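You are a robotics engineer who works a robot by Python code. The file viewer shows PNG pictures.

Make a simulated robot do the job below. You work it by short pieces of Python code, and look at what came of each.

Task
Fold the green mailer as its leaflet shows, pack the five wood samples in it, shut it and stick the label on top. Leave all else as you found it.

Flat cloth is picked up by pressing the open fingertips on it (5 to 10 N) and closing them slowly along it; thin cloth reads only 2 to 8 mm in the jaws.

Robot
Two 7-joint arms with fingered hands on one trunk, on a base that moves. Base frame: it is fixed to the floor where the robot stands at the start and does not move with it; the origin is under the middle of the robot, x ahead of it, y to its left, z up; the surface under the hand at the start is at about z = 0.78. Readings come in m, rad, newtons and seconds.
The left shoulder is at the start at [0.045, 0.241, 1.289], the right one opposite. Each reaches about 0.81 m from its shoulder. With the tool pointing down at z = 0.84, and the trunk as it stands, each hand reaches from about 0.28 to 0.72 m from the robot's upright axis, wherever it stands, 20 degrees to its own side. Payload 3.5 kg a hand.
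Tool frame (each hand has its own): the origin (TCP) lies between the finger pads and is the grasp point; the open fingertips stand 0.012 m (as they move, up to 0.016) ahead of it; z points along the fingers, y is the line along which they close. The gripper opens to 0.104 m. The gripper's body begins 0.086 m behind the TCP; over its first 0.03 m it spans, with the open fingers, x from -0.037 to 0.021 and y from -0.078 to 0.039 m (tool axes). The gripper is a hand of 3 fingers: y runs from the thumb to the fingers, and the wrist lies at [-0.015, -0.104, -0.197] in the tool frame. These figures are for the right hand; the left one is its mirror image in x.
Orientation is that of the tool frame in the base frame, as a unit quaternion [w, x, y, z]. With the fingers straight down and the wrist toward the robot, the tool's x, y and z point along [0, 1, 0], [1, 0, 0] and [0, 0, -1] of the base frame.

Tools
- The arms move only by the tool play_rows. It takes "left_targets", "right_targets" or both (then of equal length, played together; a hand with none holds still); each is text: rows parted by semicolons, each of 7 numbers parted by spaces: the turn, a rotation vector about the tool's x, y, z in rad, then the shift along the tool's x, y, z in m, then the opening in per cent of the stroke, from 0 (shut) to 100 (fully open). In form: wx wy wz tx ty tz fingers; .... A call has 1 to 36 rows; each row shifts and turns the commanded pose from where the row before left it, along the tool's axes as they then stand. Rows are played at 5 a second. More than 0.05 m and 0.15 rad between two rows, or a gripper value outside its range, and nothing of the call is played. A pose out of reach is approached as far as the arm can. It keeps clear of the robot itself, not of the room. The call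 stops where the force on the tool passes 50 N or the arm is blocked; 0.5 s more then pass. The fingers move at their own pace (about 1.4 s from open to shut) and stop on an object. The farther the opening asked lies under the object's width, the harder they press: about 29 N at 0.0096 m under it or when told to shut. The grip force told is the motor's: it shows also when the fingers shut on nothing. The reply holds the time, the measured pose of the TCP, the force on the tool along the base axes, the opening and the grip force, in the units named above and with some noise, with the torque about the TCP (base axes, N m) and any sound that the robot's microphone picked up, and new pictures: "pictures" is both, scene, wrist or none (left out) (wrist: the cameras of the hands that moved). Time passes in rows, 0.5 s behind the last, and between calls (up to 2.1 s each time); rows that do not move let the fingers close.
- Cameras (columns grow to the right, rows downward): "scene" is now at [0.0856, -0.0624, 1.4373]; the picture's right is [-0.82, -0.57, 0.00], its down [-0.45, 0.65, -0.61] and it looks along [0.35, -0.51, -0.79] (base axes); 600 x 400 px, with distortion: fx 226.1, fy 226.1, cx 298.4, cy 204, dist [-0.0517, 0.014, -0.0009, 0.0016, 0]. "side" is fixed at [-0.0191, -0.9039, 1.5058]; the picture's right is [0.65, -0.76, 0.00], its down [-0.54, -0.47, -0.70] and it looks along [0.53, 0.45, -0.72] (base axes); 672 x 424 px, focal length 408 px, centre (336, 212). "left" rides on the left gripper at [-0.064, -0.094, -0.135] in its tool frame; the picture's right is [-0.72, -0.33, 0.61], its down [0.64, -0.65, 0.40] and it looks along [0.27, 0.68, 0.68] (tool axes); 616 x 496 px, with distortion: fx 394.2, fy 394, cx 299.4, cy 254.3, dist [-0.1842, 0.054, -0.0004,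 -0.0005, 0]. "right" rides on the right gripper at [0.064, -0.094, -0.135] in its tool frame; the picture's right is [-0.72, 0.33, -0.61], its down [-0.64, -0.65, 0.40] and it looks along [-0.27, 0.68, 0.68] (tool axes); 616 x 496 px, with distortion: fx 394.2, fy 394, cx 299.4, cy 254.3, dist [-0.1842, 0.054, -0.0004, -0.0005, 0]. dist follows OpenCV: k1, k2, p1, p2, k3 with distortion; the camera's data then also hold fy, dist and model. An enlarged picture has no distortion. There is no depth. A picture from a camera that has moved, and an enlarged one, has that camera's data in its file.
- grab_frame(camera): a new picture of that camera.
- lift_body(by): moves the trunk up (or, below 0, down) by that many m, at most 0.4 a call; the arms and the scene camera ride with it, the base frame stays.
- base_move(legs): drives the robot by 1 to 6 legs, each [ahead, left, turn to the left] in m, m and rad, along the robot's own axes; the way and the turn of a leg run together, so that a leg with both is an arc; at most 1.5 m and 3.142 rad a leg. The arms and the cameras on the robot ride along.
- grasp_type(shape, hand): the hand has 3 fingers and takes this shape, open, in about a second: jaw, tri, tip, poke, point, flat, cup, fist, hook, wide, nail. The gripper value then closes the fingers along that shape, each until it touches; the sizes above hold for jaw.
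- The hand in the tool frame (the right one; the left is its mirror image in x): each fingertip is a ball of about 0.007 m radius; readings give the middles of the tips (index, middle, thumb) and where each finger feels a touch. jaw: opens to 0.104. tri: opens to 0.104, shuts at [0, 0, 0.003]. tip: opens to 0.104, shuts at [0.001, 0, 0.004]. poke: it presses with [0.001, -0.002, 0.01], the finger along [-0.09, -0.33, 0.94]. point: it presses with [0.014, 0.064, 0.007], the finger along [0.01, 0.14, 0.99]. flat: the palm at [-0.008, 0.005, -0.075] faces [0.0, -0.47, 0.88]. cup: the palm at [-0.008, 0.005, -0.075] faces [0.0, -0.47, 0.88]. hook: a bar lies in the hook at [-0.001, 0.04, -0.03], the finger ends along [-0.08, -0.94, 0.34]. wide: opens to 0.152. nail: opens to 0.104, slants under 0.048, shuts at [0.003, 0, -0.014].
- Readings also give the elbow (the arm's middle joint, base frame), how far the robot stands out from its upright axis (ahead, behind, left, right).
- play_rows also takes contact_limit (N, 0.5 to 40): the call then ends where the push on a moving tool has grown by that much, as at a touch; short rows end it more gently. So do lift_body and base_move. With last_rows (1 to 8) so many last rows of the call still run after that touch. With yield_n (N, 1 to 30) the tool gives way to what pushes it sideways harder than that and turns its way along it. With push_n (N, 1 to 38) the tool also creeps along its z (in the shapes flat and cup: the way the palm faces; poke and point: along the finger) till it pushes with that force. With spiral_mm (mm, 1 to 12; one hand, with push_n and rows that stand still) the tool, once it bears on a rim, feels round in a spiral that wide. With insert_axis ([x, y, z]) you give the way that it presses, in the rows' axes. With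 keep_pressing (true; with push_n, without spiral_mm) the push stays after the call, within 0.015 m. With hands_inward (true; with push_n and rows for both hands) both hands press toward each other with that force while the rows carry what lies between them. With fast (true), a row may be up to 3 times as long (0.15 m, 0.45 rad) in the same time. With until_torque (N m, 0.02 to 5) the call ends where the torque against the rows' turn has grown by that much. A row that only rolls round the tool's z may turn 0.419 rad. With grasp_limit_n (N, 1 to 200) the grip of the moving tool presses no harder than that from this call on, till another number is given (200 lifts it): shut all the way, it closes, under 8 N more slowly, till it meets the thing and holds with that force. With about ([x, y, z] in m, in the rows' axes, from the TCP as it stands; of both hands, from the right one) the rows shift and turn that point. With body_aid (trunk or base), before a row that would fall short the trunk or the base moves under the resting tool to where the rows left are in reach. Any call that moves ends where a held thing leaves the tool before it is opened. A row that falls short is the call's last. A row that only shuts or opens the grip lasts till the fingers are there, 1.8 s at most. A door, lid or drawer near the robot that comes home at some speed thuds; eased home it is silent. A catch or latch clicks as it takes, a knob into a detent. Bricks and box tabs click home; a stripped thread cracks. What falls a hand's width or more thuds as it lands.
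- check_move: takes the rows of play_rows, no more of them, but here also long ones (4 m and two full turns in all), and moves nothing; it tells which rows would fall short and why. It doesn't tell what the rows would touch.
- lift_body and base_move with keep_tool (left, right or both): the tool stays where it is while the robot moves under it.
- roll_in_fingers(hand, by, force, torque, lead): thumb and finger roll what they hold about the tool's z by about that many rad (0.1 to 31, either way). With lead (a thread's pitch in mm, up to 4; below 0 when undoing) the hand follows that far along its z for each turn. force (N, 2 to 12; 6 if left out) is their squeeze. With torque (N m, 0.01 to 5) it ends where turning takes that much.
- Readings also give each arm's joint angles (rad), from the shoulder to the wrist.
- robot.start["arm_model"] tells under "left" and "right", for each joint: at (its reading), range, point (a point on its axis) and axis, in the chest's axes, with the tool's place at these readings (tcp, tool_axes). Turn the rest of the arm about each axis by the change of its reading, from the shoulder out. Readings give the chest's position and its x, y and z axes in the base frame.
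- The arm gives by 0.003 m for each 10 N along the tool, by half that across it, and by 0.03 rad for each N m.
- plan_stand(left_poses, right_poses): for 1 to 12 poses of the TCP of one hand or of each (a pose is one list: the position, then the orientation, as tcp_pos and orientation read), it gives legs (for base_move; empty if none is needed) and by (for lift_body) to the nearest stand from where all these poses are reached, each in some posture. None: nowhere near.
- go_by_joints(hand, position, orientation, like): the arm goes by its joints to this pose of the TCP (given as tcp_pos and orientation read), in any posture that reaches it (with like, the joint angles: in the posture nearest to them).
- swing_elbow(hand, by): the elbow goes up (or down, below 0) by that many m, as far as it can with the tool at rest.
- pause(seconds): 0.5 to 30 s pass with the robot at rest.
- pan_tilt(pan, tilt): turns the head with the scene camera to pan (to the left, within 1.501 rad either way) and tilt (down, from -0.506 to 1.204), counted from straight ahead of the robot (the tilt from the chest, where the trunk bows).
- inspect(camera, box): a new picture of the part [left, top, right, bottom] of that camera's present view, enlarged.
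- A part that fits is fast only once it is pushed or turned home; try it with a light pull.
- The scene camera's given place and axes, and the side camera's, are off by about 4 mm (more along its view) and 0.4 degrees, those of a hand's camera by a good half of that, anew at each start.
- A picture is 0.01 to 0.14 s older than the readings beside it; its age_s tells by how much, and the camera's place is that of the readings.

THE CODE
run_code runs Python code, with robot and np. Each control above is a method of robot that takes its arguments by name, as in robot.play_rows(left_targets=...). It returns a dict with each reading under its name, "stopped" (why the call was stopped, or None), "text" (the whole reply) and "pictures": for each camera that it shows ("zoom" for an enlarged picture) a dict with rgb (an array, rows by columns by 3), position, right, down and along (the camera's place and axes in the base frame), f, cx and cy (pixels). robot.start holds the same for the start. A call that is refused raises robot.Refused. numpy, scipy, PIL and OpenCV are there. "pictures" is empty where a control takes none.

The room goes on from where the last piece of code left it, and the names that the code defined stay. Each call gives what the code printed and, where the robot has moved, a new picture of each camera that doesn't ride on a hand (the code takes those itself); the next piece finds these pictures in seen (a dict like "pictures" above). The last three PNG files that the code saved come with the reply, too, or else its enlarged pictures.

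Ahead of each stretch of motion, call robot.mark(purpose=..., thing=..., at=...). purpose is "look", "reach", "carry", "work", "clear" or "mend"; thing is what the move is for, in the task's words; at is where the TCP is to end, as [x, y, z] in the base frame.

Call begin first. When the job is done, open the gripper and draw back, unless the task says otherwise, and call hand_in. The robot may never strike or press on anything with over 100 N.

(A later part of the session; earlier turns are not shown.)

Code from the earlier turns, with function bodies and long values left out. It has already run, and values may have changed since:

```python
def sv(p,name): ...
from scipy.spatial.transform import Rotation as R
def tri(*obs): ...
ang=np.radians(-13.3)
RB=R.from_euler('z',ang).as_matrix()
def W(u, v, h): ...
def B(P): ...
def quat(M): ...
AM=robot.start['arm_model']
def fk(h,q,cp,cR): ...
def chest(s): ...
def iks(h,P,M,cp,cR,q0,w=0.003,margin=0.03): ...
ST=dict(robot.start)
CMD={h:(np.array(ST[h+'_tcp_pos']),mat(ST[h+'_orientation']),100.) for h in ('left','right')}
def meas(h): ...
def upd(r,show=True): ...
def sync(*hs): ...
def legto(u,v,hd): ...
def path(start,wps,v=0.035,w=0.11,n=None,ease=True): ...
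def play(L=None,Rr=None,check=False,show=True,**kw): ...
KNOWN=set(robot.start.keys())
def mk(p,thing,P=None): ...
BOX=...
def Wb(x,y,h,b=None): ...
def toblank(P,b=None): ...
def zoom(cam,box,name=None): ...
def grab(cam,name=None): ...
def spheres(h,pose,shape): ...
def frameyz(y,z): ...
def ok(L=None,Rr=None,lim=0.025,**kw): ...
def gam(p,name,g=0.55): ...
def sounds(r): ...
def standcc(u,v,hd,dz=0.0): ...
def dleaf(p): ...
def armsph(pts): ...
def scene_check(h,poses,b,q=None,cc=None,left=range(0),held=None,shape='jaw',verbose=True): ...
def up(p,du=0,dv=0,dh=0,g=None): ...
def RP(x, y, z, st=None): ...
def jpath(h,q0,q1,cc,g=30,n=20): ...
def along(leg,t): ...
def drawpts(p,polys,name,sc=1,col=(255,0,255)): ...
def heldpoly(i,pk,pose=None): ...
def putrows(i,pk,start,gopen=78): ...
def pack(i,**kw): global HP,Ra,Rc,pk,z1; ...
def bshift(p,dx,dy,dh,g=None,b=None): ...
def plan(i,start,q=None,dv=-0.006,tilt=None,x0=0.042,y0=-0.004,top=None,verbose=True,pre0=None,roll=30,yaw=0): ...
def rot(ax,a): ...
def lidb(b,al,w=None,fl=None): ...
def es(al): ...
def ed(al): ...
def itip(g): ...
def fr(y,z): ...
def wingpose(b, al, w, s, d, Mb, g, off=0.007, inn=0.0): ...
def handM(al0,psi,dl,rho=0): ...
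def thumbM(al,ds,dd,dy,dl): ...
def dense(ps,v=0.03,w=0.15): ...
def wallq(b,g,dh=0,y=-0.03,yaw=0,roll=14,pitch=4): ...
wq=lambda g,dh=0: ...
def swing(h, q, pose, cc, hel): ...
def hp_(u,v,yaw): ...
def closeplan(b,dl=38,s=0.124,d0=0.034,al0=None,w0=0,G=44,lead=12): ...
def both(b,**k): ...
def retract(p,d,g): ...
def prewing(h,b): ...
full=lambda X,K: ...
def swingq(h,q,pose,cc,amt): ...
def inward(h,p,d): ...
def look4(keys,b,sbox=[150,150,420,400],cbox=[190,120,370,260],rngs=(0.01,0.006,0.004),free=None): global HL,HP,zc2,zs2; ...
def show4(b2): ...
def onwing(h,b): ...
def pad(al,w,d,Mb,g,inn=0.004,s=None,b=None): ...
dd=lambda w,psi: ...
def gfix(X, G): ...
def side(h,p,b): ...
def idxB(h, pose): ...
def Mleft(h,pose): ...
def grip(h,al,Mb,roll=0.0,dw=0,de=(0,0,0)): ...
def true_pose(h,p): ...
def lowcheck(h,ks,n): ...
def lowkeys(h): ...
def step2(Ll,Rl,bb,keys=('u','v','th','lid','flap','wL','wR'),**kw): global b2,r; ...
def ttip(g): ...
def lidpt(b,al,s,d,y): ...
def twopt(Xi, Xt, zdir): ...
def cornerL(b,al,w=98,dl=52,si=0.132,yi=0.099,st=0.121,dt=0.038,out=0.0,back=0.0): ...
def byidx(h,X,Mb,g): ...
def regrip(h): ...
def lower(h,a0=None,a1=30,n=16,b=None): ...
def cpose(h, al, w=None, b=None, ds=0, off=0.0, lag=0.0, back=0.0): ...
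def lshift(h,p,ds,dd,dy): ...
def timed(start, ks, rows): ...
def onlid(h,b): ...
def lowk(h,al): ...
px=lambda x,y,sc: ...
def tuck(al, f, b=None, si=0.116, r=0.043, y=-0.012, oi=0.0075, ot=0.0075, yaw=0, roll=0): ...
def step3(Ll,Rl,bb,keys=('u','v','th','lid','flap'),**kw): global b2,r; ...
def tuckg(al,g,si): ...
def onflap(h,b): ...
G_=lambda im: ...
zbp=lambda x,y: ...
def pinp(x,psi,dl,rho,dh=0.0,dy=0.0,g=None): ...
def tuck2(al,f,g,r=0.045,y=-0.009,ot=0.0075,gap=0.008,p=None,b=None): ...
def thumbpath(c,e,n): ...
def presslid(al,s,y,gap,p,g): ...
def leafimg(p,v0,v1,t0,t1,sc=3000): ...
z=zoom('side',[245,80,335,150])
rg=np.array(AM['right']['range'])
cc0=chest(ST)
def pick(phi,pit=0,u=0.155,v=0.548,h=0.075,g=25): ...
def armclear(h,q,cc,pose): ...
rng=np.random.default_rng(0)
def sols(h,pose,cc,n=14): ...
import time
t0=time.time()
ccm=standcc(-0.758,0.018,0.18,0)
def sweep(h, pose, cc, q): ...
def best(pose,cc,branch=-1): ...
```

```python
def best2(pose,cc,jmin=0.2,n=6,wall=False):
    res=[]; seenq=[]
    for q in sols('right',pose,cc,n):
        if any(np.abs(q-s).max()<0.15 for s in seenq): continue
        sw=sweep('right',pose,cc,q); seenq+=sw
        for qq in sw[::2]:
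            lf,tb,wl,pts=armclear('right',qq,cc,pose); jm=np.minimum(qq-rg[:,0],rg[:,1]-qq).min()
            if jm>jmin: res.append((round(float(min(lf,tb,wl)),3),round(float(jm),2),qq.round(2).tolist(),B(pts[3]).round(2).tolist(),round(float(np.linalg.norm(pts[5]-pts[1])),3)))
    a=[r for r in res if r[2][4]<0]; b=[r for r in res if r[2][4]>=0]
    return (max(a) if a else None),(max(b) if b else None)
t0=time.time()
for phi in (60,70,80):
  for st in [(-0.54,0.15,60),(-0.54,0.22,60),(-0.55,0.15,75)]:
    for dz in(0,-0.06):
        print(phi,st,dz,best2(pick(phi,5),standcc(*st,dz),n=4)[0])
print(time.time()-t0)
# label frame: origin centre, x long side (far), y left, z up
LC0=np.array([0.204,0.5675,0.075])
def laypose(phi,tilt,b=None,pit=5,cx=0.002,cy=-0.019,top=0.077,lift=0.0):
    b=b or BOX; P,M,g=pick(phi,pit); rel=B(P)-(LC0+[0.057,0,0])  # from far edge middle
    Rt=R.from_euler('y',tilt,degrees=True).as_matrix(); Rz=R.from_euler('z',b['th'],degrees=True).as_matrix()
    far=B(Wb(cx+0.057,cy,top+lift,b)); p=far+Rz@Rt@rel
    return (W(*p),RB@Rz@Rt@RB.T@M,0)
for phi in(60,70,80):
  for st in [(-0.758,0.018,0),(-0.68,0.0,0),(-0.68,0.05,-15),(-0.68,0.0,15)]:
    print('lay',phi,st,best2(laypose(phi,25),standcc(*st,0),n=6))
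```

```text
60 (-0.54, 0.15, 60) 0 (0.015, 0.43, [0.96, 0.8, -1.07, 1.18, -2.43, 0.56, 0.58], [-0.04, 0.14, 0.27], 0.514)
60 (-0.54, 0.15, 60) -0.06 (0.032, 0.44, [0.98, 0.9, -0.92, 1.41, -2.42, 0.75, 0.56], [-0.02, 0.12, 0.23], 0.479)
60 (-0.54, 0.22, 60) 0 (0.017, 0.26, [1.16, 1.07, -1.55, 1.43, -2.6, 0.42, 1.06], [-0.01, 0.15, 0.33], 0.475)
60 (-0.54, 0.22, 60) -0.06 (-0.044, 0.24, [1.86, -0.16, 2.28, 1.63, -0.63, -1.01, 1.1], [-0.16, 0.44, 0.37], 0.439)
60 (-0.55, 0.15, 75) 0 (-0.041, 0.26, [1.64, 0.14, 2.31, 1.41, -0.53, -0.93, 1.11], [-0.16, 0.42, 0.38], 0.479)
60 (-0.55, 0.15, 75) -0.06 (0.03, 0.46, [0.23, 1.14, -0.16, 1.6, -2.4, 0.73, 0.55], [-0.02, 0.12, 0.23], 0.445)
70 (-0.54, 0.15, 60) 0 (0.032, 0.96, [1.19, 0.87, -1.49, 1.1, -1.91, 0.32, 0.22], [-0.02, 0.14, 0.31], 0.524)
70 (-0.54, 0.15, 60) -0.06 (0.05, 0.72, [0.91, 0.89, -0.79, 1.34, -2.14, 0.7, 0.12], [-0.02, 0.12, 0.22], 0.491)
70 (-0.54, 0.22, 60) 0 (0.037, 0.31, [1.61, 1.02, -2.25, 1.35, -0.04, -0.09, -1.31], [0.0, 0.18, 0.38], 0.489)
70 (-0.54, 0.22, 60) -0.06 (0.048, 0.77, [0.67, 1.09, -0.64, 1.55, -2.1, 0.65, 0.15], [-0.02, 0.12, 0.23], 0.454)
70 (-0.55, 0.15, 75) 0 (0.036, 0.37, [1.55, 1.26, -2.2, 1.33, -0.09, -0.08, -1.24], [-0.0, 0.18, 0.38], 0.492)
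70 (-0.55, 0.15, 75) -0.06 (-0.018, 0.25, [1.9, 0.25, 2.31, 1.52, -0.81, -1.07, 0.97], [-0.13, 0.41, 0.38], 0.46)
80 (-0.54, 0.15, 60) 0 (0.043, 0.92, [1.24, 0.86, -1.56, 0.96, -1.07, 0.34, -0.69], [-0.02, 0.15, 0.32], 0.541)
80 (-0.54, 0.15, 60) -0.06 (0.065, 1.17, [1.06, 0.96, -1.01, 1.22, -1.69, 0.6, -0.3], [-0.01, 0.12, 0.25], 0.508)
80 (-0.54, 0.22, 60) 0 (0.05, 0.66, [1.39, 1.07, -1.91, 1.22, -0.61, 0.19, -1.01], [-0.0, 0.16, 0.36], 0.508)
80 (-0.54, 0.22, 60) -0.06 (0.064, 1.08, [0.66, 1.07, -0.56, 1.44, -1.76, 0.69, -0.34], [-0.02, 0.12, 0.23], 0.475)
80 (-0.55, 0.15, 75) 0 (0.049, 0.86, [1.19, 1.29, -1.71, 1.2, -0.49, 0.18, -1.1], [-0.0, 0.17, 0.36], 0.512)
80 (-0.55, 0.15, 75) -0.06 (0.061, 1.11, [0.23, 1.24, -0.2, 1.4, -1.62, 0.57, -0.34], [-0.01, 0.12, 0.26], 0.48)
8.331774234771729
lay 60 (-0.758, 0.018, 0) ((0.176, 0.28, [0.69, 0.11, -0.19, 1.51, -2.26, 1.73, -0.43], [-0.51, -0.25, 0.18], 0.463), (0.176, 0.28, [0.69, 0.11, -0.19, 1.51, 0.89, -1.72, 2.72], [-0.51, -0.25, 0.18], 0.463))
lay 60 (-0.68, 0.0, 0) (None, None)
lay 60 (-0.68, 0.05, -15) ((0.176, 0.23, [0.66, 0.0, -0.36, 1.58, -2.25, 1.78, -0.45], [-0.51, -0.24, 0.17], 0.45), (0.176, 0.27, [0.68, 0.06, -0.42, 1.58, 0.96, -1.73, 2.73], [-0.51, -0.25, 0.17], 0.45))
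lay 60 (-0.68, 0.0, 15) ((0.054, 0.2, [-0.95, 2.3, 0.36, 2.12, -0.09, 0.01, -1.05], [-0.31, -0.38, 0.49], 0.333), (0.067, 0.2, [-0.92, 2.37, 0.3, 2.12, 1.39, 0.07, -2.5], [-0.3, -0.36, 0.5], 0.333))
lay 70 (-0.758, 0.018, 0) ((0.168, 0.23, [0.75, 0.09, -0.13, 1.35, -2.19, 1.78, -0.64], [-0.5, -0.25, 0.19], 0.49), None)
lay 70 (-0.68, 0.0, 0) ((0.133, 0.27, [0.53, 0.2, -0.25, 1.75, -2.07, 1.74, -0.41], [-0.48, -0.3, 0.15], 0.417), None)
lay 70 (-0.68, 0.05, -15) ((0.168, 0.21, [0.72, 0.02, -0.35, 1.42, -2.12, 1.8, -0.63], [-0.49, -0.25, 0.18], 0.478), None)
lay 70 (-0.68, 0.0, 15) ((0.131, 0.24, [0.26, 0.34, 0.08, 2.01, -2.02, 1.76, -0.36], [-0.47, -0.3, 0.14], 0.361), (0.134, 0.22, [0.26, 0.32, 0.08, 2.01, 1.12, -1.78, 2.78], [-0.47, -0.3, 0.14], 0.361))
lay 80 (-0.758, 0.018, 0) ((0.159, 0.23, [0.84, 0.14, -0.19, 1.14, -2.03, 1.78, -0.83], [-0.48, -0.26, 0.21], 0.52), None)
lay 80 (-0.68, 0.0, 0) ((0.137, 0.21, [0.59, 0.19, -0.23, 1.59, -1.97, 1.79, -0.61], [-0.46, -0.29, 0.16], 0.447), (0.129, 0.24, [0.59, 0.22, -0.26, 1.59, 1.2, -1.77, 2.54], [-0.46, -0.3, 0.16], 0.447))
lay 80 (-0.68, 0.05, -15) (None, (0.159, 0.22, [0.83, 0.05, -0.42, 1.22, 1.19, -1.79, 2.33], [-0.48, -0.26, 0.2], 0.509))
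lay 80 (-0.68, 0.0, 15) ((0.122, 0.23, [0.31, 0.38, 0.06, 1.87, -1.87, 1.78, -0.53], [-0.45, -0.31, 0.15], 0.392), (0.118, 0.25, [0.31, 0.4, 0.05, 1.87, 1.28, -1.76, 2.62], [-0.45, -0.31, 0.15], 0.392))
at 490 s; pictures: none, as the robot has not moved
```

```python
def prof(pose,cc,seed=None):
    seed=np.array([1.15,0.68,-0.98,1.33,-2.0,0.6,0.0]) if seed is None else seed
    q,e,_=iks('right',pose[0],pose[1],*cc,seed)
    if e>1e-3: print('no ik'); return
    o=[]
    for qq in sweep('right',pose,cc,q):
        lf,tb,wl,pts=armclear('right',qq,cc,pose); o.append((qq[2],round(float(B(pts[3])[2]),2),round(float(min(lf,tb,wl)),3),round(float(qq[5]),2)))
    o.sort(reverse=True); o=[x for x in o if -2.3<x[0]<0.3]
    print('   sw %.3f'%np.linalg.norm(pts[5]-pts[1]),[(round(float(x[0]),1),)+x[1:] for x in o[::5]])
for phi in (70,78):
  for st in [(-0.5,0.27,35),(-0.51,0.24,45),(-0.53,0.2,55)]:
    for dz in(0,-0.07):
        print(phi,st,dz,end=''); prof(pick(phi,3),standcc(*st,dz))
for phi in (70,78):
  for st in [(-0.72,0.02,0),(-0.70,0.06,0)]:
    for dz in(0,-0.07):
        print('lay',phi,st,dz,end=''); prof(laypose(phi,25,pit=3),standcc(*st,dz),np.array([0.6,0.3,-0.4,1.7,-2.0,1.6,-0.4]))
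```

```text
70 (-0.5, 0.27, 35) 0   sw 0.519 [(0.3, 0.18, -0.038, 1.09), (-0.0, 0.18, -0.02, 1.01), (-0.3, 0.19, -0.001, 0.91), (-0.6, 0.2, 0.015, 0.79), (-0.8, 0.23, 0.026, 0.66), (-1.1, 0.25, 0.031, 0.52), (-1.4, 0.28, 0.031, 0.39), (-1.7, 0.31, 0.029, 0.25), (-2.0, 0.34, 0.028, 0.13), (-2.1, 0.35, 0.027, 0.06), (-2.2, 0.36, 0.027, 0.04), (-2.2, 0.36, 0.026, 0.03)]
70 (-0.5, 0.27, 35) -0.07   sw 0.478 [(0.3, 0.11, -0.047, 1.33), (0.1, 0.11, -0.019, 1.26), (-0.2, 0.11, 0.014, 1.16), (-0.4, 0.13, 0.035, 1.04), (-0.7, 0.16, 0.048, 0.9), (-1.0, 0.19, 0.052, 0.76), (-1.3, 0.22, 0.052, 0.62), (-1.5, 0.26, 0.05, 0.48), (-1.8, 0.3, 0.046, 0.35), (-2.1, 0.33, 0.042, 0.23), (-2.2, 0.34, 0.039, 0.16)]
70 (-0.51, 0.24, 45) 0   sw 0.505 [(0.3, 0.17, -0.032, 1.09), (0.0, 0.17, -0.008, 1.0), (-0.2, 0.18, 0.012, 0.89), (-0.5, 0.2, 0.028, 0.76), (-0.8, 0.23, 0.036, 0.63), (-1.1, 0.26, 0.038, 0.5), (-1.4, 0.29, 0.038, 0.38), (-1.6, 0.32, 0.037, 0.27), (-1.9, 0.34, 0.037, 0.18), (-2.0, 0.35, 0.036, 0.13), (-2.1, 0.36, 0.036, 0.11)]
70 (-0.51, 0.24, 45) -0.07   sw 0.463 [(0.3, 0.1, -0.03, 1.33), (0.1, 0.1, 0.005, 1.23), (-0.2, 0.11, 0.034, 1.11), (-0.4, 0.14, 0.05, 0.97), (-0.7, 0.17, 0.056, 0.83), (-1.0, 0.21, 0.058, 0.7), (-1.3, 0.24, 0.057, 0.57), (-1.6, 0.27, 0.054, 0.46), (-1.8, 0.3, 0.051, 0.36), (-2.1, 0.33, 0.048, 0.26), (-2.2, 0.35, 0.046, 0.2)]
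70 (-0.53, 0.2, 55) 0   sw 0.506 [(0.3, 0.17, -0.017, 1.04), (0.0, 0.18, 0.004, 0.93), (-0.2, 0.19, 0.022, 0.8), (-0.5, 0.22, 0.033, 0.67), (-0.8, 0.25, 0.037, 0.54), (-1.1, 0.28, 0.037, 0.42), (-1.4, 0.3, 0.037, 0.32), (-1.7, 0.33, 0.036, 0.22), (-1.9, 0.34, 0.036, 0.15), (-2.0, 0.35, 0.035, 0.12), (-2.1, 0.36, 0.035, 0.1)]
70 (-0.53, 0.2, 55) -0.07   sw 0.465 [(0.3, 0.1, -0.003, 1.25), (0.0, 0.11, 0.029, 1.13), (-0.2, 0.13, 0.047, 0.99), (-0.4, 0.17, 0.054, 0.84), (-0.7, 0.2, 0.056, 0.71), (-1.0, 0.23, 0.056, 0.59), (-1.3, 0.26, 0.053, 0.49), (-1.6, 0.29, 0.051, 0.39), (-1.9, 0.31, 0.048, 0.3), (-2.1, 0.33, 0.045, 0.23)]
78 (-0.5, 0.27, 35) 0   sw 0.533 [(0.3, 0.2, -0.036, 1.16), (0.0, 0.19, -0.012, 1.07), (-0.3, 0.2, 0.011, 0.96), (-0.5, 0.21, 0.024, 0.83), (-0.8, 0.23, 0.034, 0.7), (-1.1, 0.26, 0.038, 0.56), (-1.4, 0.28, 0.039, 0.44), (-1.7, 0.31, 0.039, 0.33), (-1.8, 0.33, 0.038, 0.25), (-2.0, 0.34, 0.037, 0.21), (-2.1, 0.35, 0.037, 0.18), (-2.2, 0.36, 0.036, 0.18), (-2.3, 0.36, 0.035, 0.18)]
78 (-0.5, 0.27, 35) -0.07   sw 0.493 [(0.3, 0.12, -0.035, 1.39), (0.0, 0.12, 0.003, 1.29), (-0.2, 0.12, 0.031, 1.16), (-0.5, 0.14, 0.051, 1.02), (-0.8, 0.17, 0.062, 0.87), (-1.0, 0.2, 0.066, 0.71), (-1.3, 0.24, 0.065, 0.57), (-1.6, 0.27, 0.063, 0.42), (-1.9, 0.3, 0.059, 0.28), (-2.1, 0.33, 0.056, 0.18), (-2.2, 0.34, 0.054, 0.13), (-2.3, 0.35, 0.052, 0.1)]
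78 (-0.51, 0.24, 45) 0   sw 0.519 [(0.3, 0.18, -0.02, 1.14), (-0.0, 0.18, 0.007, 1.03), (-0.3, 0.19, 0.027, 0.9), (-0.5, 0.22, 0.039, 0.76), (-0.8, 0.24, 0.046, 0.62), (-1.1, 0.27, 0.048, 0.48), (-1.4, 0.3, 0.049, 0.36), (-1.7, 0.32, 0.049, 0.25), (-1.9, 0.34, 0.049, 0.17), (-2.0, 0.35, 0.048, 0.13), (-2.1, 0.35, 0.048, 0.11), (-2.1, 0.36, 0.047, 0.11), (-2.2, 0.36, 0.047, 0.11), (-2.3, 0.37, 0.047, 0.12)]
78 (-0.51, 0.24, 45) -0.07   sw 0.478 [(0.3, 0.11, -0.013, 1.37), (0.0, 0.11, 0.024, 1.25), (-0.2, 0.13, 0.051, 1.1), (-0.5, 0.15, 0.064, 0.95), (-0.7, 0.19, 0.071, 0.79), (-1.0, 0.22, 0.071, 0.64), (-1.3, 0.25, 0.07, 0.51), (-1.6, 0.28, 0.068, 0.38), (-1.9, 0.31, 0.065, 0.24), (-2.2, 0.34, 0.062, 0.12), (-2.3, 0.35, 0.06, 0.07)]
78 (-0.53, 0.2, 55) 0   sw 0.520 [(0.3, 0.18, -0.006, 1.09), (0.0, 0.19, 0.019, 0.97), (-0.2, 0.21, 0.033, 0.83), (-0.5, 0.23, 0.043, 0.68), (-0.8, 0.26, 0.047, 0.55), (-1.1, 0.28, 0.048, 0.42), (-1.4, 0.31, 0.048, 0.31), (-1.7, 0.33, 0.048, 0.22), (-1.8, 0.34, 0.047, 0.16), (-2.0, 0.35, 0.047, 0.13), (-2.0, 0.36, 0.047, 0.12), (-2.1, 0.36, 0.046, 0.11), (-2.2, 0.37, 0.046, 0.12), (-2.3, 0.37, 0.045, 0.13)]
78 (-0.53, 0.2, 55) -0.07   sw 0.480 [(0.3, 0.11, 0.009, 1.3), (0.1, 0.12, 0.039, 1.16), (-0.2, 0.14, 0.058, 1.01), (-0.4, 0.17, 0.068, 0.85), (-0.7, 0.21, 0.07, 0.69), (-1.0, 0.24, 0.069, 0.56), (-1.3, 0.27, 0.067, 0.44), (-1.6, 0.29, 0.065, 0.33), (-1.9, 0.32, 0.063, 0.22), (-2.2, 0.34, 0.06, 0.13)]
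lay 70 (-0.72, 0.02, 0) 0   sw 0.452 [(0.1, 0.16, 0.164, 1.98), (-0.1, 0.16, 0.164, 1.85), (-0.3, 0.17, 0.142, 1.67), (-0.5, 0.19, 0.098, 1.49), (-0.7, 0.22, 0.063, 1.3), (-1.0, 0.26, 0.039, 1.13), (-1.3, 0.29, 0.026, 0.97), (-1.5, 0.33, 0.021, 0.83), (-1.8, 0.36, 0.023, 0.71), (-2.0, 0.39, 0.031, 0.62), (-2.2, 0.42, 0.043, 0.55)]
lay 70 (-0.72, 0.02, 0) -0.07   sw 0.417 [(-0.1, 0.1, 0.123, 1.97), (-0.3, 0.12, 0.13, 1.78), (-0.5, 0.14, 0.082, 1.57), (-0.7, 0.18, 0.045, 1.37), (-1.0, 0.22, 0.021, 1.19), (-1.2, 0.25, 0.007, 1.03), (-1.5, 0.29, 0.002, 0.89), (-1.8, 0.33, 0.003, 0.77), (-2.0, 0.36, 0.011, 0.66), (-2.2, 0.39, 0.023, 0.58)]
lay 70 (-0.7, 0.06, 0) 0   sw 0.435 [(0.1, 0.15, 0.163, 1.98), (-0.1, 0.16, 0.164, 1.83), (-0.3, 0.18, 0.135, 1.63), (-0.5, 0.21, 0.093, 1.43), (-0.8, 0.24, 0.063, 1.25), (-1.0, 0.28, 0.044, 1.08), (-1.3, 0.31, 0.034, 0.94), (-1.6, 0.34, 0.031, 0.82), (-1.8, 0.37, 0.034, 0.71), (-2.1, 0.4, 0.042, 0.62), (-2.3, 0.42, 0.053, 0.56)]
lay 70 (-0.7, 0.06, 0) -0.07   sw 0.400 [(-0.0, 0.1, 0.119, 1.98), (-0.2, 0.12, 0.131, 1.77), (-0.4, 0.15, 0.084, 1.55), (-0.7, 0.19, 0.05, 1.35), (-0.9, 0.23, 0.029, 1.18), (-1.2, 0.26, 0.018, 1.03), (-1.5, 0.3, 0.013, 0.91), (-1.8, 0.33, 0.014, 0.8), (-2.0, 0.36, 0.02, 0.7), (-2.2, 0.39, 0.031, 0.62)]
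lay 78 (-0.72, 0.02, 0) 0   sw 0.476 [(0.1, 0.17, 0.157, 1.98), (-0.1, 0.17, 0.157, 1.85), (-0.3, 0.19, 0.133, 1.68), (-0.5, 0.21, 0.094, 1.5), (-0.8, 0.24, 0.064, 1.32), (-1.1, 0.27, 0.045, 1.17), (-1.3, 0.3, 0.034, 1.03), (-1.6, 0.33, 0.032, 0.91), (-1.9, 0.36, 0.035, 0.82), (-2.1, 0.39, 0.045, 0.75), (-2.3, 0.42, 0.059, 0.71)]
lay 78 (-0.72, 0.02, 0) -0.07   sw 0.442 [(-0.1, 0.11, 0.118, 1.98), (-0.3, 0.12, 0.125, 1.8), (-0.5, 0.15, 0.085, 1.6), (-0.7, 0.18, 0.05, 1.41), (-1.0, 0.22, 0.027, 1.24), (-1.2, 0.25, 0.014, 1.09), (-1.5, 0.29, 0.009, 0.97), (-1.8, 0.32, 0.011, 0.86), (-2.0, 0.35, 0.019, 0.78), (-2.2, 0.38, 0.032, 0.72)]
lay 78 (-0.7, 0.06, 0) 0   sw 0.461 [(0.1, 0.16, 0.157, 1.98), (-0.1, 0.17, 0.157, 1.83), (-0.3, 0.19, 0.128, 1.64), (-0.6, 0.22, 0.092, 1.45), (-0.8, 0.25, 0.066, 1.28), (-1.1, 0.28, 0.05, 1.14), (-1.4, 0.32, 0.043, 1.01), (-1.7, 0.35, 0.041, 0.91), (-1.9, 0.37, 0.046, 0.82), (-2.2, 0.4, 0.056, 0.76)]
lay 78 (-0.7, 0.06, 0) -0.07   sw 0.426 [(-0.1, 0.11, 0.114, 1.98), (-0.2, 0.12, 0.125, 1.8), (-0.4, 0.15, 0.088, 1.59), (-0.7, 0.19, 0.056, 1.4), (-1.0, 0.23, 0.035, 1.24), (-1.2, 0.26, 0.025, 1.1), (-1.5, 0.29, 0.021, 0.99), (-1.8, 0.33, 0.022, 0.89), (-2.0, 0.36, 0.029, 0.81), (-2.3, 0.39, 0.041, 0.75)]
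at 490 s; pictures: none, as the robot has not moved
```

```python
PHI=75; PIT=3
def sup(phi,pit=0):
    c,s=np.cos(np.radians(phi)),np.sin(np.radians(phi)); cp,sp=np.cos(np.radians(pit)),np.sin(np.radians(pit))
    return frameyz([-c*sp,-s*sp,-cp],[c*cp,s*cp,-sp])
def drivecheck(h,q,g,leg,held=None,n=9):
    w={}
    for t in np.linspace(0,1,n):
        cc=standcc(*along(leg,t),0); p,m,pts,_=fk(h,q,*cc); _,o=scene_check(h,[(p,m,g)],BOX,q,cc,held=None if held is None else [held],verbose=False)
        for k in('leaf','box','table','wall','rack'):
            if k not in w or o[k][0]<w[k][0][0]: w[k]=(o[k],round(float(t),2))
    print(' ',h,w,'end tcp',B(p).round(3),'elb',B(pts[3]).round(2))
for S1 in [(-0.52,0.24,45),(-0.52,0.20,45),(-0.52,0.19,48)]:
    leg=legto(S1[0],S1[1],np.radians(S1[2])); print(S1,np.round(leg,3))
    prof(pick(PHI,PIT),standcc(*S1,0))
    ride=(RP(0.56,-0.31,0.78+0.19),sup(22,5),25)
    q,e,pts=iks('right',ride[0],ride[1],*cc0,np.array([0.5,0.4,-0.6,1.7,-2.2,0.7,0.2])); print('  ride',q.round(2),e,B(pts[3]).round(2),B(pts[5]).round(2))
    drivecheck('right',q,25,leg); drivecheck('left',np.array(ST['left_joint angles']),41,leg)
```

```text
(-0.52, 0.24, 45) [0.313 0.116 0.782]
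   sw 0.521 [(0.3, 0.18, -0.026, 1.11), (0.0, 0.18, -0.0, 1.01), (-0.3, 0.2, 0.018, 0.88), (-0.5, 0.22, 0.03, 0.75), (-0.8, 0.24, 0.037, 0.61), (-1.1, 0.27, 0.04, 0.47), (-1.4, 0.3, 0.04, 0.34), (-1.7, 0.32, 0.039, 0.22), (-1.9, 0.34, 0.038, 0.14), (-2.0, 0.35, 0.038, 0.1), (-2.1, 0.35, 0.038, 0.08), (-2.1, 0.36, 0.037, 0.07), (-2.2, 0.36, 0.037, 0.07), (-2.2, 0.37, 0.037, 0.07), (-2.3, 0.37, 0.036, 0.08)]
  ride [ 0.42  1.02 -0.35  2.02 -2.23  0.96  0.22] 1.6041534270180354e-05 [-0.62 -0.47  0.27] [-0.38 -0.35  0.31]
  right {'leaf': ((0.034, 'wrist', 0), 1.0), 'box': ((0.069, 'pR', 'middle', 0), 0.25), 'table': ((0.147, 'middle', 0), 0.0), 'wall': ((-0.045, 'fore', 0), 0.0), 'rack': ((0.123, 'index', 0), 1.0)} end tcp [0.096 0.418 0.191] elb [-0.07 -0.01  0.27]
  left {'leaf': ((0.109, 'middletip', 0), 0.38), 'box': ((0.122, 'F', 'indextip', 0), 0.0), 'table': ((0.132, 'thumbtip', 0), 0.12), 'wall': ((0.625, 'middletip', 0), 0.38), 'rack': ((0.338, 'middletip', 0), 0.38)} end tcp [-0.318  0.696  0.16 ] elb [-0.8   0.67  0.27]
(-0.52, 0.2, 45) [0.297 0.078 0.782]
   sw 0.541 [(0.3, 0.2, -0.02, 1.03), (0.0, 0.2, -0.001, 0.95), (-0.3, 0.21, 0.014, 0.85), (-0.5, 0.22, 0.026, 0.73), (-0.8, 0.24, 0.033, 0.61), (-1.1, 0.27, 0.036, 0.48), (-1.4, 0.29, 0.036, 0.36), (-1.7, 0.31, 0.034, 0.26), (-1.9, 0.33, 0.033, 0.19), (-2.0, 0.34, 0.032, 0.15), (-2.1, 0.35, 0.031, 0.13), (-2.2, 0.35, 0.03, 0.12), (-2.2, 0.36, 0.029, 0.12)]
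  ride [ 0.42  1.02 -0.35  2.02 -2.23  0.96  0.22] 1.6041534270180354e-05 [-0.62 -0.47  0.27] [-0.38 -0.35  0.31]
  right {'leaf': ((0.048, 'cuff', 0), 1.0), 'box': ((0.071, 'pR', 'middle', 0), 0.25), 'table': ((0.147, 'middle', 0), 0.0), 'wall': ((-0.045, 'fore', 0), 0.0), 'rack': ((0.123, 'index', 0), 1.0)} end tcp [0.096 0.378 0.191] elb [-0.07 -0.05  0.27]
  left {'leaf': ((0.112, 'middletip', 0), 0.38), 'box': ((0.122, 'F', 'indextip', 0), 0.0), 'table': ((0.132, 'thumbtip', 0), 0.12), 'wall': ((0.629, 'middletip', 0), 0.38), 'rack': ((0.341, 'middletip', 0), 0.38)} end tcp [-0.318  0.656  0.16 ] elb [-0.8   0.63  0.27]
(-0.52, 0.19, 48) [0.296 0.061 0.835]
   sw 0.536 [(0.3, 0.2, -0.013, 1.02), (-0.0, 0.2, 0.006, 0.93), (-0.3, 0.21, 0.022, 0.82), (-0.6, 0.23, 0.033, 0.7), (-0.9, 0.25, 0.039, 0.57), (-1.2, 0.27, 0.04, 0.45), (-1.5, 0.3, 0.04, 0.32), (-1.8, 0.32, 0.039, 0.22), (-1.9, 0.34, 0.037, 0.15), (-2.0, 0.35, 0.036, 0.11), (-2.1, 0.35, 0.036, 0.09), (-2.2, 0.36, 0.035, 0.09), (-2.2, 0.36, 0.034, 0.09), (-2.3, 0.36, 0.034, 0.09)]
  ride [ 0.42  1.02 -0.35  2.02 -2.23  0.96  0.22] 1.6041534270180354e-05 [-0.62 -0.47  0.27] [-0.38 -0.35  0.31]
  right {'leaf': ((0.038, 'cuff', 0), 1.0), 'box': ((0.07, 'pR', 'middle', 0), 0.25), 'table': ((0.147, 'middle', 0), 0.0), 'wall': ((-0.045, 'fore', 0), 0.0), 'rack': ((0.123, 'index', 0), 1.0)} end tcp [0.086 0.4   0.191] elb [-0.06 -0.04  0.27]
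  left {'leaf': ((0.118, 'middletip', 0), 0.38), 'box': ((0.122, 'F', 'indextip', 0), 0.0), 'table': ((0.132, 'thumbtip', 0), 0.12), 'wall': ((0.635, 'middletip', 0), 0.38), 'rack': ((0.346, 'middletip', 0), 0.38)} end tcp [-0.342  0.656  0.16 ] elb [-0.82  0.6   0.27]
at 490 s; pictures: none, as the robot has not moved
```

```python
from scipy.optimize import minimize
def fastclear(h,q,cc,g=25,held=None):
    p,m,pts,_=fk(h,q,*cc); C,rad,nm=spheres(h,(p,m,g),'jaw'); C=C[::2]; rad=rad[::2]
    C2,r2,_=spheres(h,(p,m,g),'jaw'); C=np.vstack([C,C2[-3:]]); rad=np.r_[rad,r2[-3:]]
    A=armsph(pts); C=np.vstack([C,[a[0] for a in A]]); rad=np.r_[rad,[a[1] for a in A]]
    if held is not None: C=np.vstack([C,[B(p+m@x) for x in held]]); rad=np.r_[rad,[0.003]*len(held)]
    a=np.array([-0.19,0.0]); b=np.array([-0.043,0.264]); qq=C[:,[0,2]]
    t=np.clip((qq-a)@(b-a)/((b-a)@(b-a)),0,1); d2=np.linalg.norm(qq-a-t[:,None]*(b-a),axis=1)
    d=np.hypot(d2,np.maximum(np.maximum(0.30-C[:,1],C[:,1]-0.735),0))
    a=np.array([-0.012,0.0]); b=np.array([-0.07,0.21]); t=np.clip((qq-a)@(b-a)/((b-a)@(b-a)),0,1)
    d=np.minimum(d,np.hypot(np.linalg.norm(qq-a-t[:,None]*(b-a),axis=1),C[:,1]-0.387))
    return (d-rad).min(),(C[:,1]+0.498-rad).min(),(np.hypot(np.maximum(C[:,2]-0.08,0),np.maximum(-0.291-C[:,0],0))-rad).min(),p,m,pts
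S1=(-0.52,0.22,45); leg1=legto(S1[0],S1[1],np.radians(S1[2])); ccs=[standcc(*along(leg1,t),0) for t in(0,0.4,0.75,0.9,1)]
qpk,e,_=iks('right',*pick(PHI,PIT)[:2],*ccs[-1],np.array([1.2,0.6,-1.2,1.1,-1.9,0.45,0.0])); print(qpk.round(2),e)
def cost(q,pr=False):
    c=[fastclear('right',q,cc) for cc in ccs]
    lf=min(x[0] for x in c); wl=min(x[1] for x in c); tb=min(x[2] for x in c); el=B(c[0][5][3]); sw=np.linalg.norm(c[0][5][5]-c[0][5][1])
    pen=lambda x:max(0,x)**2
    J=3000*(pen(0.085-lf)+pen(0.05-wl)+pen(0.05-tb)+pen(el[1]+0.30))+3*pen(0.5-q[5])+5*pen(q[3]-2.15)+0.05*np.sum((q-qpk)**2)
    if pr: print('leaf %.3f wall %.3f over box %.3f'%(lf,wl,tb),'elb',el.round(2),'tcp0',B(c[0][3]).round(3),'tcp1',B(c[-1][3]).round(3),'z',(RB.T@c[0][4][:,2]).round(2),'y',(RB.T@c[0][4][:,1]).round(2),'q',q.round(2),J)
    return J
t0=time.time()
for q0 in([0.3,0.45,0.0,1.9,-2.3,0.6,0.0],[0.8,0.3,-0.3,1.5,-2.0,0.5,0.0]):
    r_=minimize(cost,np.array(q0),method='BFGS',options=dict(maxiter=40,eps=1e-4)); cost(r_.x,True)
print(time.time()-t0)
```

```text
[ 1.1   0.64 -1.25  1.05 -1.7   0.43 -0.33] 2.2456888316572573e-05
leaf 0.112 wall 0.063 over box 0.247 elb [-0.43 -0.37  0.39] tcp0 [-0.23  -0.28   0.843] tcp1 [0.065 0.38  0.843] z [0.05 0.09 0.99] y [ 0.75  0.65 -0.1 ] q [ 1.51  0.51 -0.12  1.55 -1.7   0.49 -0.28] 0.08633295408822239
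leaf 0.120 wall 0.050 over box 0.242 elb [-0.43 -0.38  0.39] tcp0 [ 0.023 -0.283  0.56 ] tcp1 [0.246 0.556 0.56 ] z [0.71 0.3  0.64] y [ 0.6   0.23 -0.77] q [ 1.51  0.61 -0.73  1.04 -1.77  0.49 -0.34] 0.022999759615133158
10.461588859558105
at 490 s; pictures: none, as the robot has not moved
```

```python
def cost2(q,pr=False,wh=3.0):
    c=[fastclear('right',q,cc) for cc in ccs]
    lf=min(x[0] for x in c); wl=min(x[1] for x in c); tb=min(x[2] for x in c); el=B(c[0][5][3])
    pen=lambda x:max(0,x)**2
    J=3000*(pen(0.08-lf)+pen(0.048-wl)+pen(0.06-tb)+pen(el[1]+0.29))+6*pen(0.45-q[5])+5*pen(q[3]-2.15)+0.04*np.sum((q-qpk)**2)+wh*pen(B(c[0][3])[2]-0.2)
    if pr: print('leaf %.3f wall %.3f over box %.3f'%(lf,wl,tb),'elb',el.round(2),'tcp0',B(c[0][3]).round(3),'tcp1',B(c[-1][3]).round(3),'z',(RB.T@c[0][4][:,2]).round(2),'y',(RB.T@c[0][4][:,1]).round(2),'q',q.round(2),round(J,3))
    return J
t0=time.time(); cands=[]
for q0 in([1.3,0.55,-0.73,1.04,-1.77,0.49,-0.34],[0.2,0.45,0.0,1.9,-2.6,0.6,0.0],[0.0,0.5,0.2,2.1,-2.8,0.5,0.2]):
    r_=minimize(cost2,np.array(q0),method='SLSQP',bounds=[(a+0.2,b-0.2) for a,b in rg],options=dict(maxiter=60,eps=1e-4)); cost2(r_.x,True); cands.append(r_.x)
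print(time.time()-t0)
```

```text
leaf 0.081 wall 0.048 over box 0.097 elb [-0.45 -0.38  0.34] tcp0 [ 0.025 -0.343  0.22 ] tcp1 [0.29  0.515 0.22 ] z [ 0.9   0.42 -0.09] y [ 0.05 -0.31 -0.95] q [ 1.34  0.62 -1.02  0.8  -1.88  0.72 -0.57] 0.015
leaf 0.079 wall 0.047 over box 0.084 elb [-0.51 -0.38  0.23] tcp0 [-0.042 -0.301  0.256] tcp1 [0.213 0.498 0.256] z [0.74 0.61 0.28] y [ 0.44 -0.11 -0.89] q [ 0.79  0.58 -0.21  1.27 -1.87  0.75 -1.05] 0.091
leaf 0.298 wall 0.048 over box 0.060 elb [-0.86 -0.38  0.22] tcp0 [-0.861  0.052 -0.023] tcp1 [-0.617  0.171 -0.023] z [ 0.37  0.87 -0.34] y [-0.93  0.35 -0.11] q [-0.65  0.63 -1.08  1.9  -1.82  0.45 -0.32] 0.152
17.601463079452515
at 490 s; pictures: none, as the robot has not moved
```

```python
def cost3(q,pr=False):
    c=[fastclear('right',q,cc) for cc in ccs]
    lf=min(x[0] for x in c); wl=min(x[1] for x in c); tb=min(x[2] for x in c); el=B(c[0][5][3])
    pen=lambda x:max(0,x)**2
    J=5000*(pen(0.07-lf)+pen(0.046-wl)+pen(0.06-tb)+pen(el[1]+0.29))+6*pen(0.5-q[5])+0.03*np.sum((q-qpk)**2)+3*np.sum((B(c[-1][3])-[0.14,0.44,0.15])**2)+0.1*R.from_matrix(c[-1][4].T@pick(PHI,PIT)[1]).magnitude()**2
    if pr: print('leaf %.3f wall %.3f over box %.3f'%(lf,wl,tb),'elb',el.round(2),'tcp0',B(c[0][3]).round(3),'tcp1',B(c[-1][3]).round(3),'z',(RB.T@c[-1][4][:,2]).round(2),'y',(RB.T@c[-1][4][:,1]).round(2),'q',q.round(2),round(J,3))
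    return J
r_=minimize(cost3,cands[0],method='SLSQP',bounds=[(a+0.2,b-0.2) for a,b in rg],options=dict(maxiter=80,eps=1e-4)); cost3(r_.x,True); qride=r_.x
drivecheck('right',qride,25,leg1); drivecheck('left',np.array(ST['left_joint angles']),41,leg1)
# lift pose and the joint path from it
lift=up(CMD['right'],0.0,-0.02,0.13)
Ls=path(CMD['right'],[up(CMD['right'],0,0,0.03),lift]); ql,o=scene_check('right',Ls,BOX)
jpath('right',ql,qride,cc0,g=50)
```

```text
leaf 0.070 wall 0.046 over box 0.060 elb [-0.45 -0.38  0.33] tcp0 [-0.031 -0.257  0.175] tcp1 [0.19  0.537 0.175] z [ 0.23  0.94 -0.27] y [-0.12 -0.24 -0.96] q [ 1.32  0.64 -1.12  1.   -1.7   0.97 -0.31] 0.053
  right {'leaf': ((0.07, 'fore', 0), 1.0), 'box': ((0.099, 'sR', 'middle', 0), 0.12), 'table': ((0.139, 'index', 0), 0.0), 'wall': ((0.046, 'fore', 0), 0.0), 'rack': ((0.065, 'index', 0), 1.0)} end tcp [0.19  0.537 0.175] elb [-0.02  0.15  0.33]
  left {'leaf': ((0.111, 'middletip', 0), 0.38), 'box': ((0.122, 'F', 'indextip', 0), 0.0), 'table': ((0.132, 'thumbtip', 0), 0.12), 'wall': ((0.627, 'middletip', 0), 0.38), 'rack': ((0.339, 'middletip', 0), 0.38)} end tcp [-0.318  0.676  0.16 ] elb [-0.8   0.65  0.27]
  {'leaf': (0.306, 'indextip', 0), 'box': (0.009, 'lid', 'middletip', 0), 'wall': (0.132, 'fore', 5), 'rack': (0.429, 'indextip', 0), 'table': (0.043, 'thumbtip', 0), 'jl': (0.24, 6, 5), 'err': (-0.0002, 5), 'step': (-0.07, 2)} q [ 0.96  0.34 -1.21  2.15 -0.18 -1.76  1.22] elb [-0.47 -0.3   0.23]
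    [-0.257 -0.03   0.194] [-0.47 -0.3   0.23]
    [-0.145 -0.034  0.273] [-0.46 -0.32  0.25]
    [-0.083 -0.039  0.332] [-0.45 -0.33  0.27]
    [-0.045 -0.056  0.319] [-0.45 -0.35  0.29]
    [-0.02  -0.139  0.241] [-0.45 -0.37  0.32]
{'leaf': ((0.299, 'index', 0), np.float64(0.47)), 'box': ((0.097, 'sR', 'middle', 0), np.float64(0.89)), 'table': ((0.131, 'index', 0), np.float64(1.0)), 'wall': ((0.047, 'fore', 0), np.float64(1.0))}
at 490 s; pictures: none, as the robot has not moved
```

```python
sync('right')
p0=CMD['right']; lift=(p0[0]+RB@np.array([0.01,-0.01,0.11]),p0[1],55)
Ls=path(p0,[up(p0,0,0,0.03),lift])
if ok(Rr=Ls):
    mk('clear','mailer lid',lift[0]); r=play(Rr=Ls); sounds(r) if callable(sounds) and 0 else None
    print([l for l in r['text'].split('\n') if 'heard' in l])
z=zoom('side',[170,230,400,424]); sv(z,'a.png')
z2=zoom('scene',[225,160,355,255]); sv(z2,'b.png')
pr=grab('right'); gam(pr,'c.png',0.75)
```

```text
right sim err 0.000 leaf (0.314, 'tcp', 0) wall (0.135, 'upper', 4) table (0.16, 'wrist', 0) jlim (0.31, 6, 4) elbow [-0.47 -0.29  0.22] q [ 0.95  0.32 -1.24  2.07 -0.21 -1.7   1.25]
5 rows: every row is in reach 
t 491.7 stopped: None
left B [-0.2893  0.2007  0.1598] F [-0.1 -0.2  0.3] w 0.0426 gf 0.0 elb [-0.65  0.52  0.27]
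right B [-0.2451 -0.019   0.1725] F [ 0.2 -0.3  0.2] w 0.0571 gf 0.1 elb [-0.47 -0.29  0.22]
>> ["right joints allow a turn about the tool's z of: [0.873, -4.712]"]
[]
at 492 s; pictures: scene, side, a.png, b.png, c.png
```

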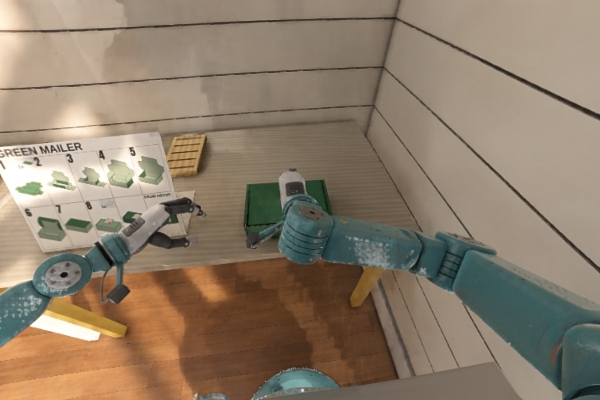

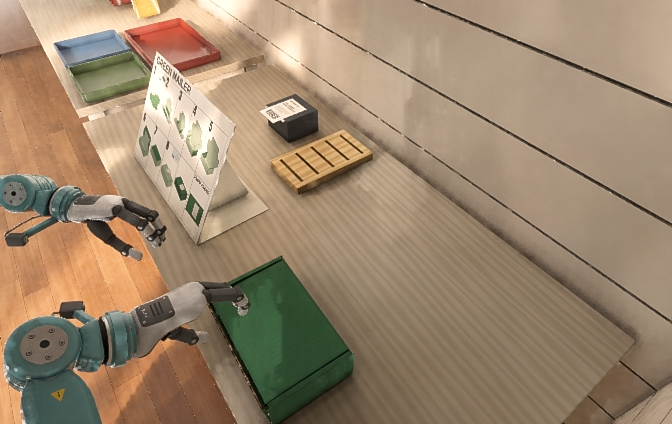

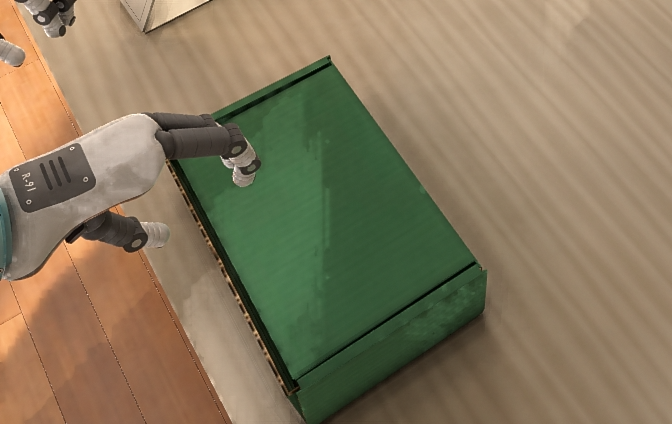

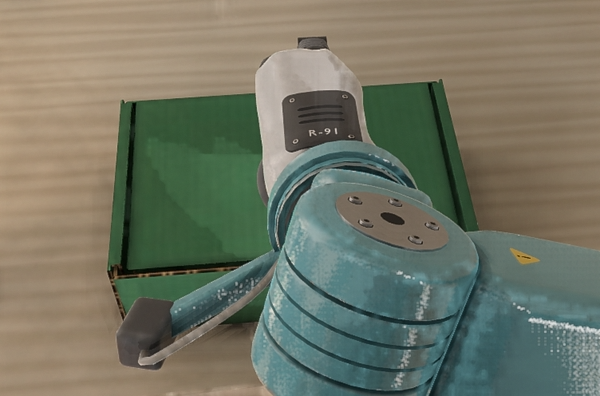

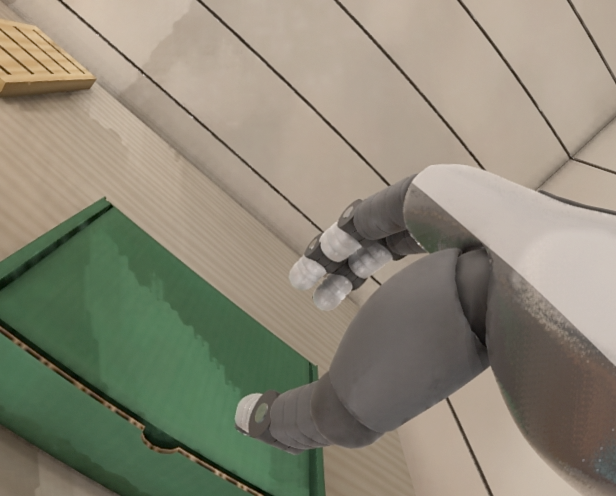

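```python
cc0=chest(ST); Pq,Mq,_,_=fk('right',qride,*cc0); print(B(Pq).round(3))
jpath('right',np.array(ST['right_joint angles']),qride,cc0,g=55)
mk('reach','label',Pq)
try:
    r=upd(robot.go_by_joints(hand='right',position=[float(x) for x in Pq],orientation=[float(x) for x in quat(Mq)],like=[float(x) for x in qride]))
    CMD['right']=meas('right')+(55,); print(np.round(ST['right_joint angles'],2),qride.round(2)); print([l for l in r['text'].split('\n') if l.split(':')[0] not in KNOWN])
except robot.Refused as e: print('refused',e)
```

```text
[-0.032 -0.258  0.174]
    [-0.247 -0.019  0.173] [-0.47 -0.29  0.22]
    [-0.138 -0.027  0.251] [-0.46 -0.31  0.24]
    [-0.078 -0.035  0.31 ] [-0.45 -0.33  0.27]
    [-0.042 -0.057  0.302] [-0.45 -0.35  0.29]
    [-0.019 -0.141  0.232] [-0.45 -0.37  0.32]
{'leaf': ((0.29, 'index', 0), np.float64(0.47)), 'box': ((0.075, 'F', 'thumbtip', 0), np.float64(0.0)), 'table': ((0.128, 'index', 0), np.float64(1.0)), 'wall': ((0.047, 'fore', 0), np.float64(1.0))}
t 495.4 stopped: None
left B [-0.2894  0.2006  0.1597] F [ 0.4 -0.  -0.3] w 0.0426 gf 0.0 elb [-0.65  0.52  0.27]
right B [-0.0311 -0.2571  0.1742] F [ 0.6 -0.3  0.7] w 0.0572 gf 0.1 elb [-0.45 -0.39  0.34]
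[ 1.33  0.65 -1.15  1.   -1.68  0.95 -0.3 ] [ 1.32  0.64 -1.12  1.   -1.7   0.97 -0.31]
[]
at 495 s; pictures: scene, side
```

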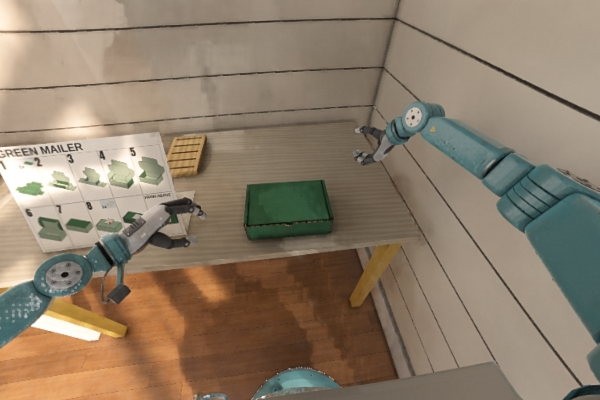

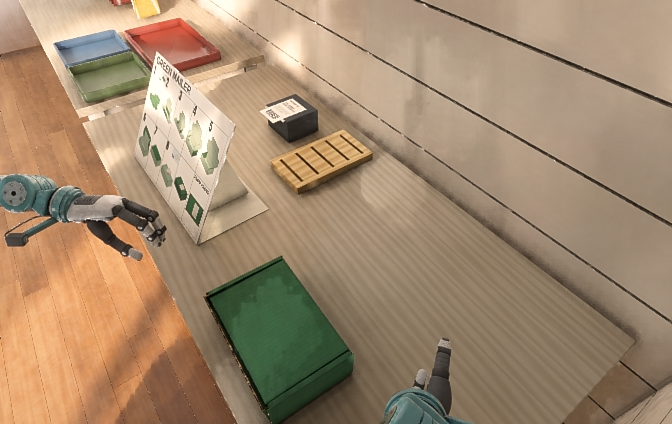

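```python
zs=zoom('side',[185,245,385,424]); zc=zoom('scene',[232,168,346,248]); zl=grab('left')
gam(zs,'a.png',0.7); gam(zc,'b.png',0.7); gam(zl,'c.png',0.7); print(zs['rgb'].shape,zc['rgb'].shape)
leg1=legto(S1[0],S1[1],np.radians(S1[2])); print(leg1)
drivecheck('right',np.array(ST['right_joint angles']),55,leg1,n=13); drivecheck('left',np.array(ST['left_joint angles']),41,leg1,n=13)
```

```text
(424, 672, 3) (396, 600, 3)
[0.3047547361735051, 0.09717600876727474, 0.7822693728822024]
  right {'leaf': ((0.072, 'fore', 0), 1.0), 'box': ((0.096, 'sR', 'middle', 0), 0.08), 'table': ((0.127, 'index', 0), 0.0), 'wall': ((0.044, 'fore', 0), 0.0), 'rack': ((0.051, 'index', 0), 1.0)} end tcp [0.188 0.537 0.173] elb [-0.02  0.15  0.34]
  left {'leaf': ((0.109, 'middletip', 0), 0.42), 'box': ((0.121, 'F', 'indextip', 0), 0.0), 'table': ((0.131, 'thumbtip', 0), 0.08), 'wall': ((0.626, 'middletip', 0), 0.42), 'rack': ((0.338, 'middletip', 0), 0.42)} end tcp [-0.317  0.677  0.159] elb [-0.8   0.65  0.26]
at 495 s; pictures: a.png, b.png, c.png
```

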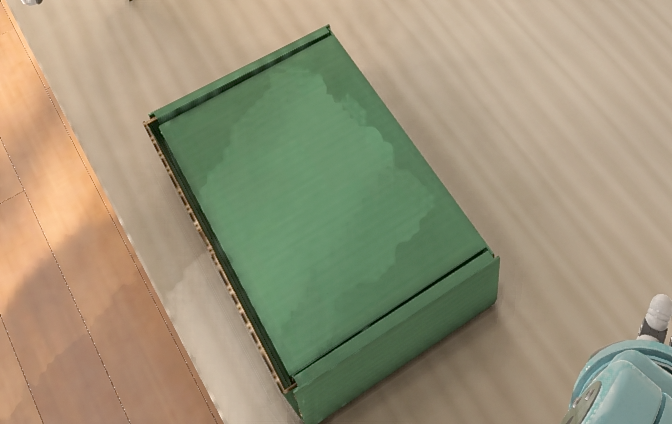

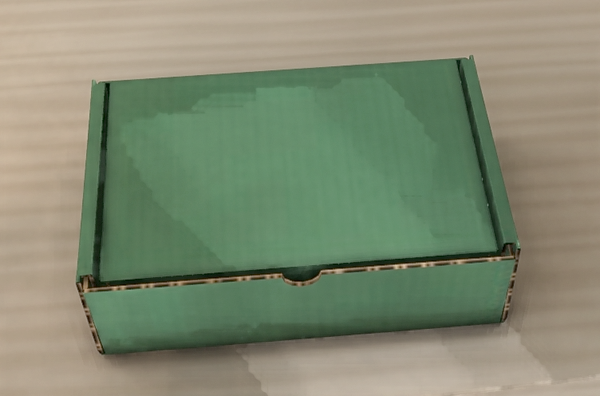

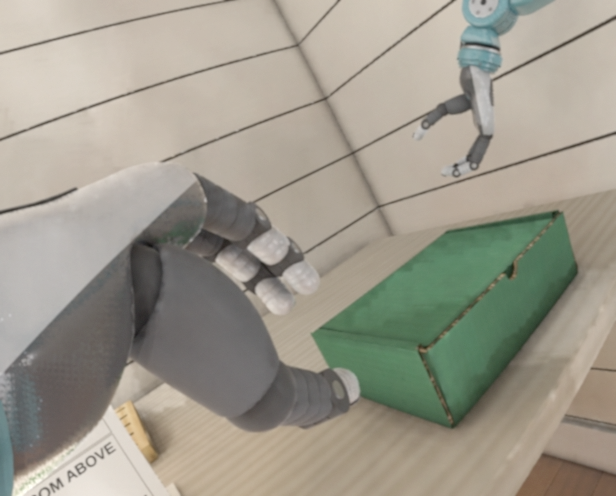

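```python
LIDC=[]
for a,b_ in [((328,33),(110,82)),((487,249),(457,59)),((293,376),(498,252)),((159,125),(99,283))]:
    X,res=tri((zs,*a),(zc,*b_)); LIDC.append(B(X)); print(B(X).round(4),toblank(X).round(4),np.round(res,1))
LIDC=np.array(LIDC); print('centre',LIDC.mean(0).round(4))
mk('reach','label',W(0.188,0.537,0.173))
r=robot.base_move(legs=[leg1]); upd(r); print([l for l in r['text'].split('\n') if l.split(':')[0] not in KNOWN])
sync('left','right'); x,y,th=ST['robot x, y, heading']; print(B([x,y,0]).round(3),np.degrees(th-ang))
```

```text
[-0.0824  0.0921  0.0806] [0.0734 0.1139 0.0806] [1.  1.4]
[-0.0875 -0.1351  0.0761] [ 0.0795 -0.1133  0.0761] [1.1 1. ]
[-0.2412 -0.1279  0.0693] [-0.0744 -0.1137  0.0693] [0.5 0.7]
[-0.2336  0.099   0.0711] [-0.078   0.1133  0.0711] [1.3 1.9]
centre [-0.1612 -0.018   0.0743]
t 498.1 stopped: None
left B [-0.293   0.673   0.1605] F [ 0.1  0.5 -0.8] w 0.0426 gf 0.0 elb [-0.77  0.65  0.27]
right B [0.211  0.5164 0.1735] F [ 0.2 -0.1  0.1] w 0.0572 gf 0.0 elb [-0.01  0.13  0.34]
[]
[-0.511  0.22  -0.78 ] 43.20839690582898
at 498 s; pictures: scene, side
```

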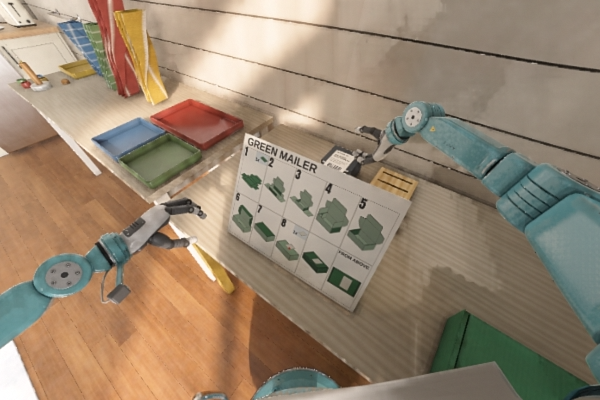

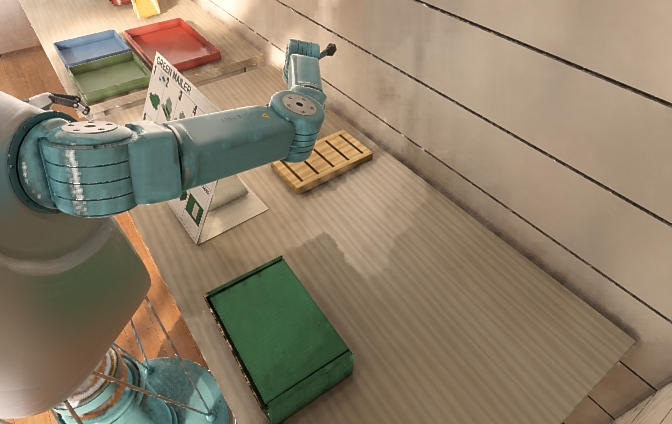

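```python
pr=grab('right'); 
LCb=[(0.2615,0.608,0.075),(0.262,0.530,0.075),(0.1476,0.528,0.075),(0.146,0.604,0.075)]
drawpts(pr,[LCb],'a.png',sc=1.5)
zq=zoom('scene',[262,215,382,315]); gam(zq,'b.png',0.8)
zd=zoom('scene',[312,125,392,180]); gam(zd,'c.png',0.9)
```

```text
at 498 s; pictures: a.png, b.png, c.png
```

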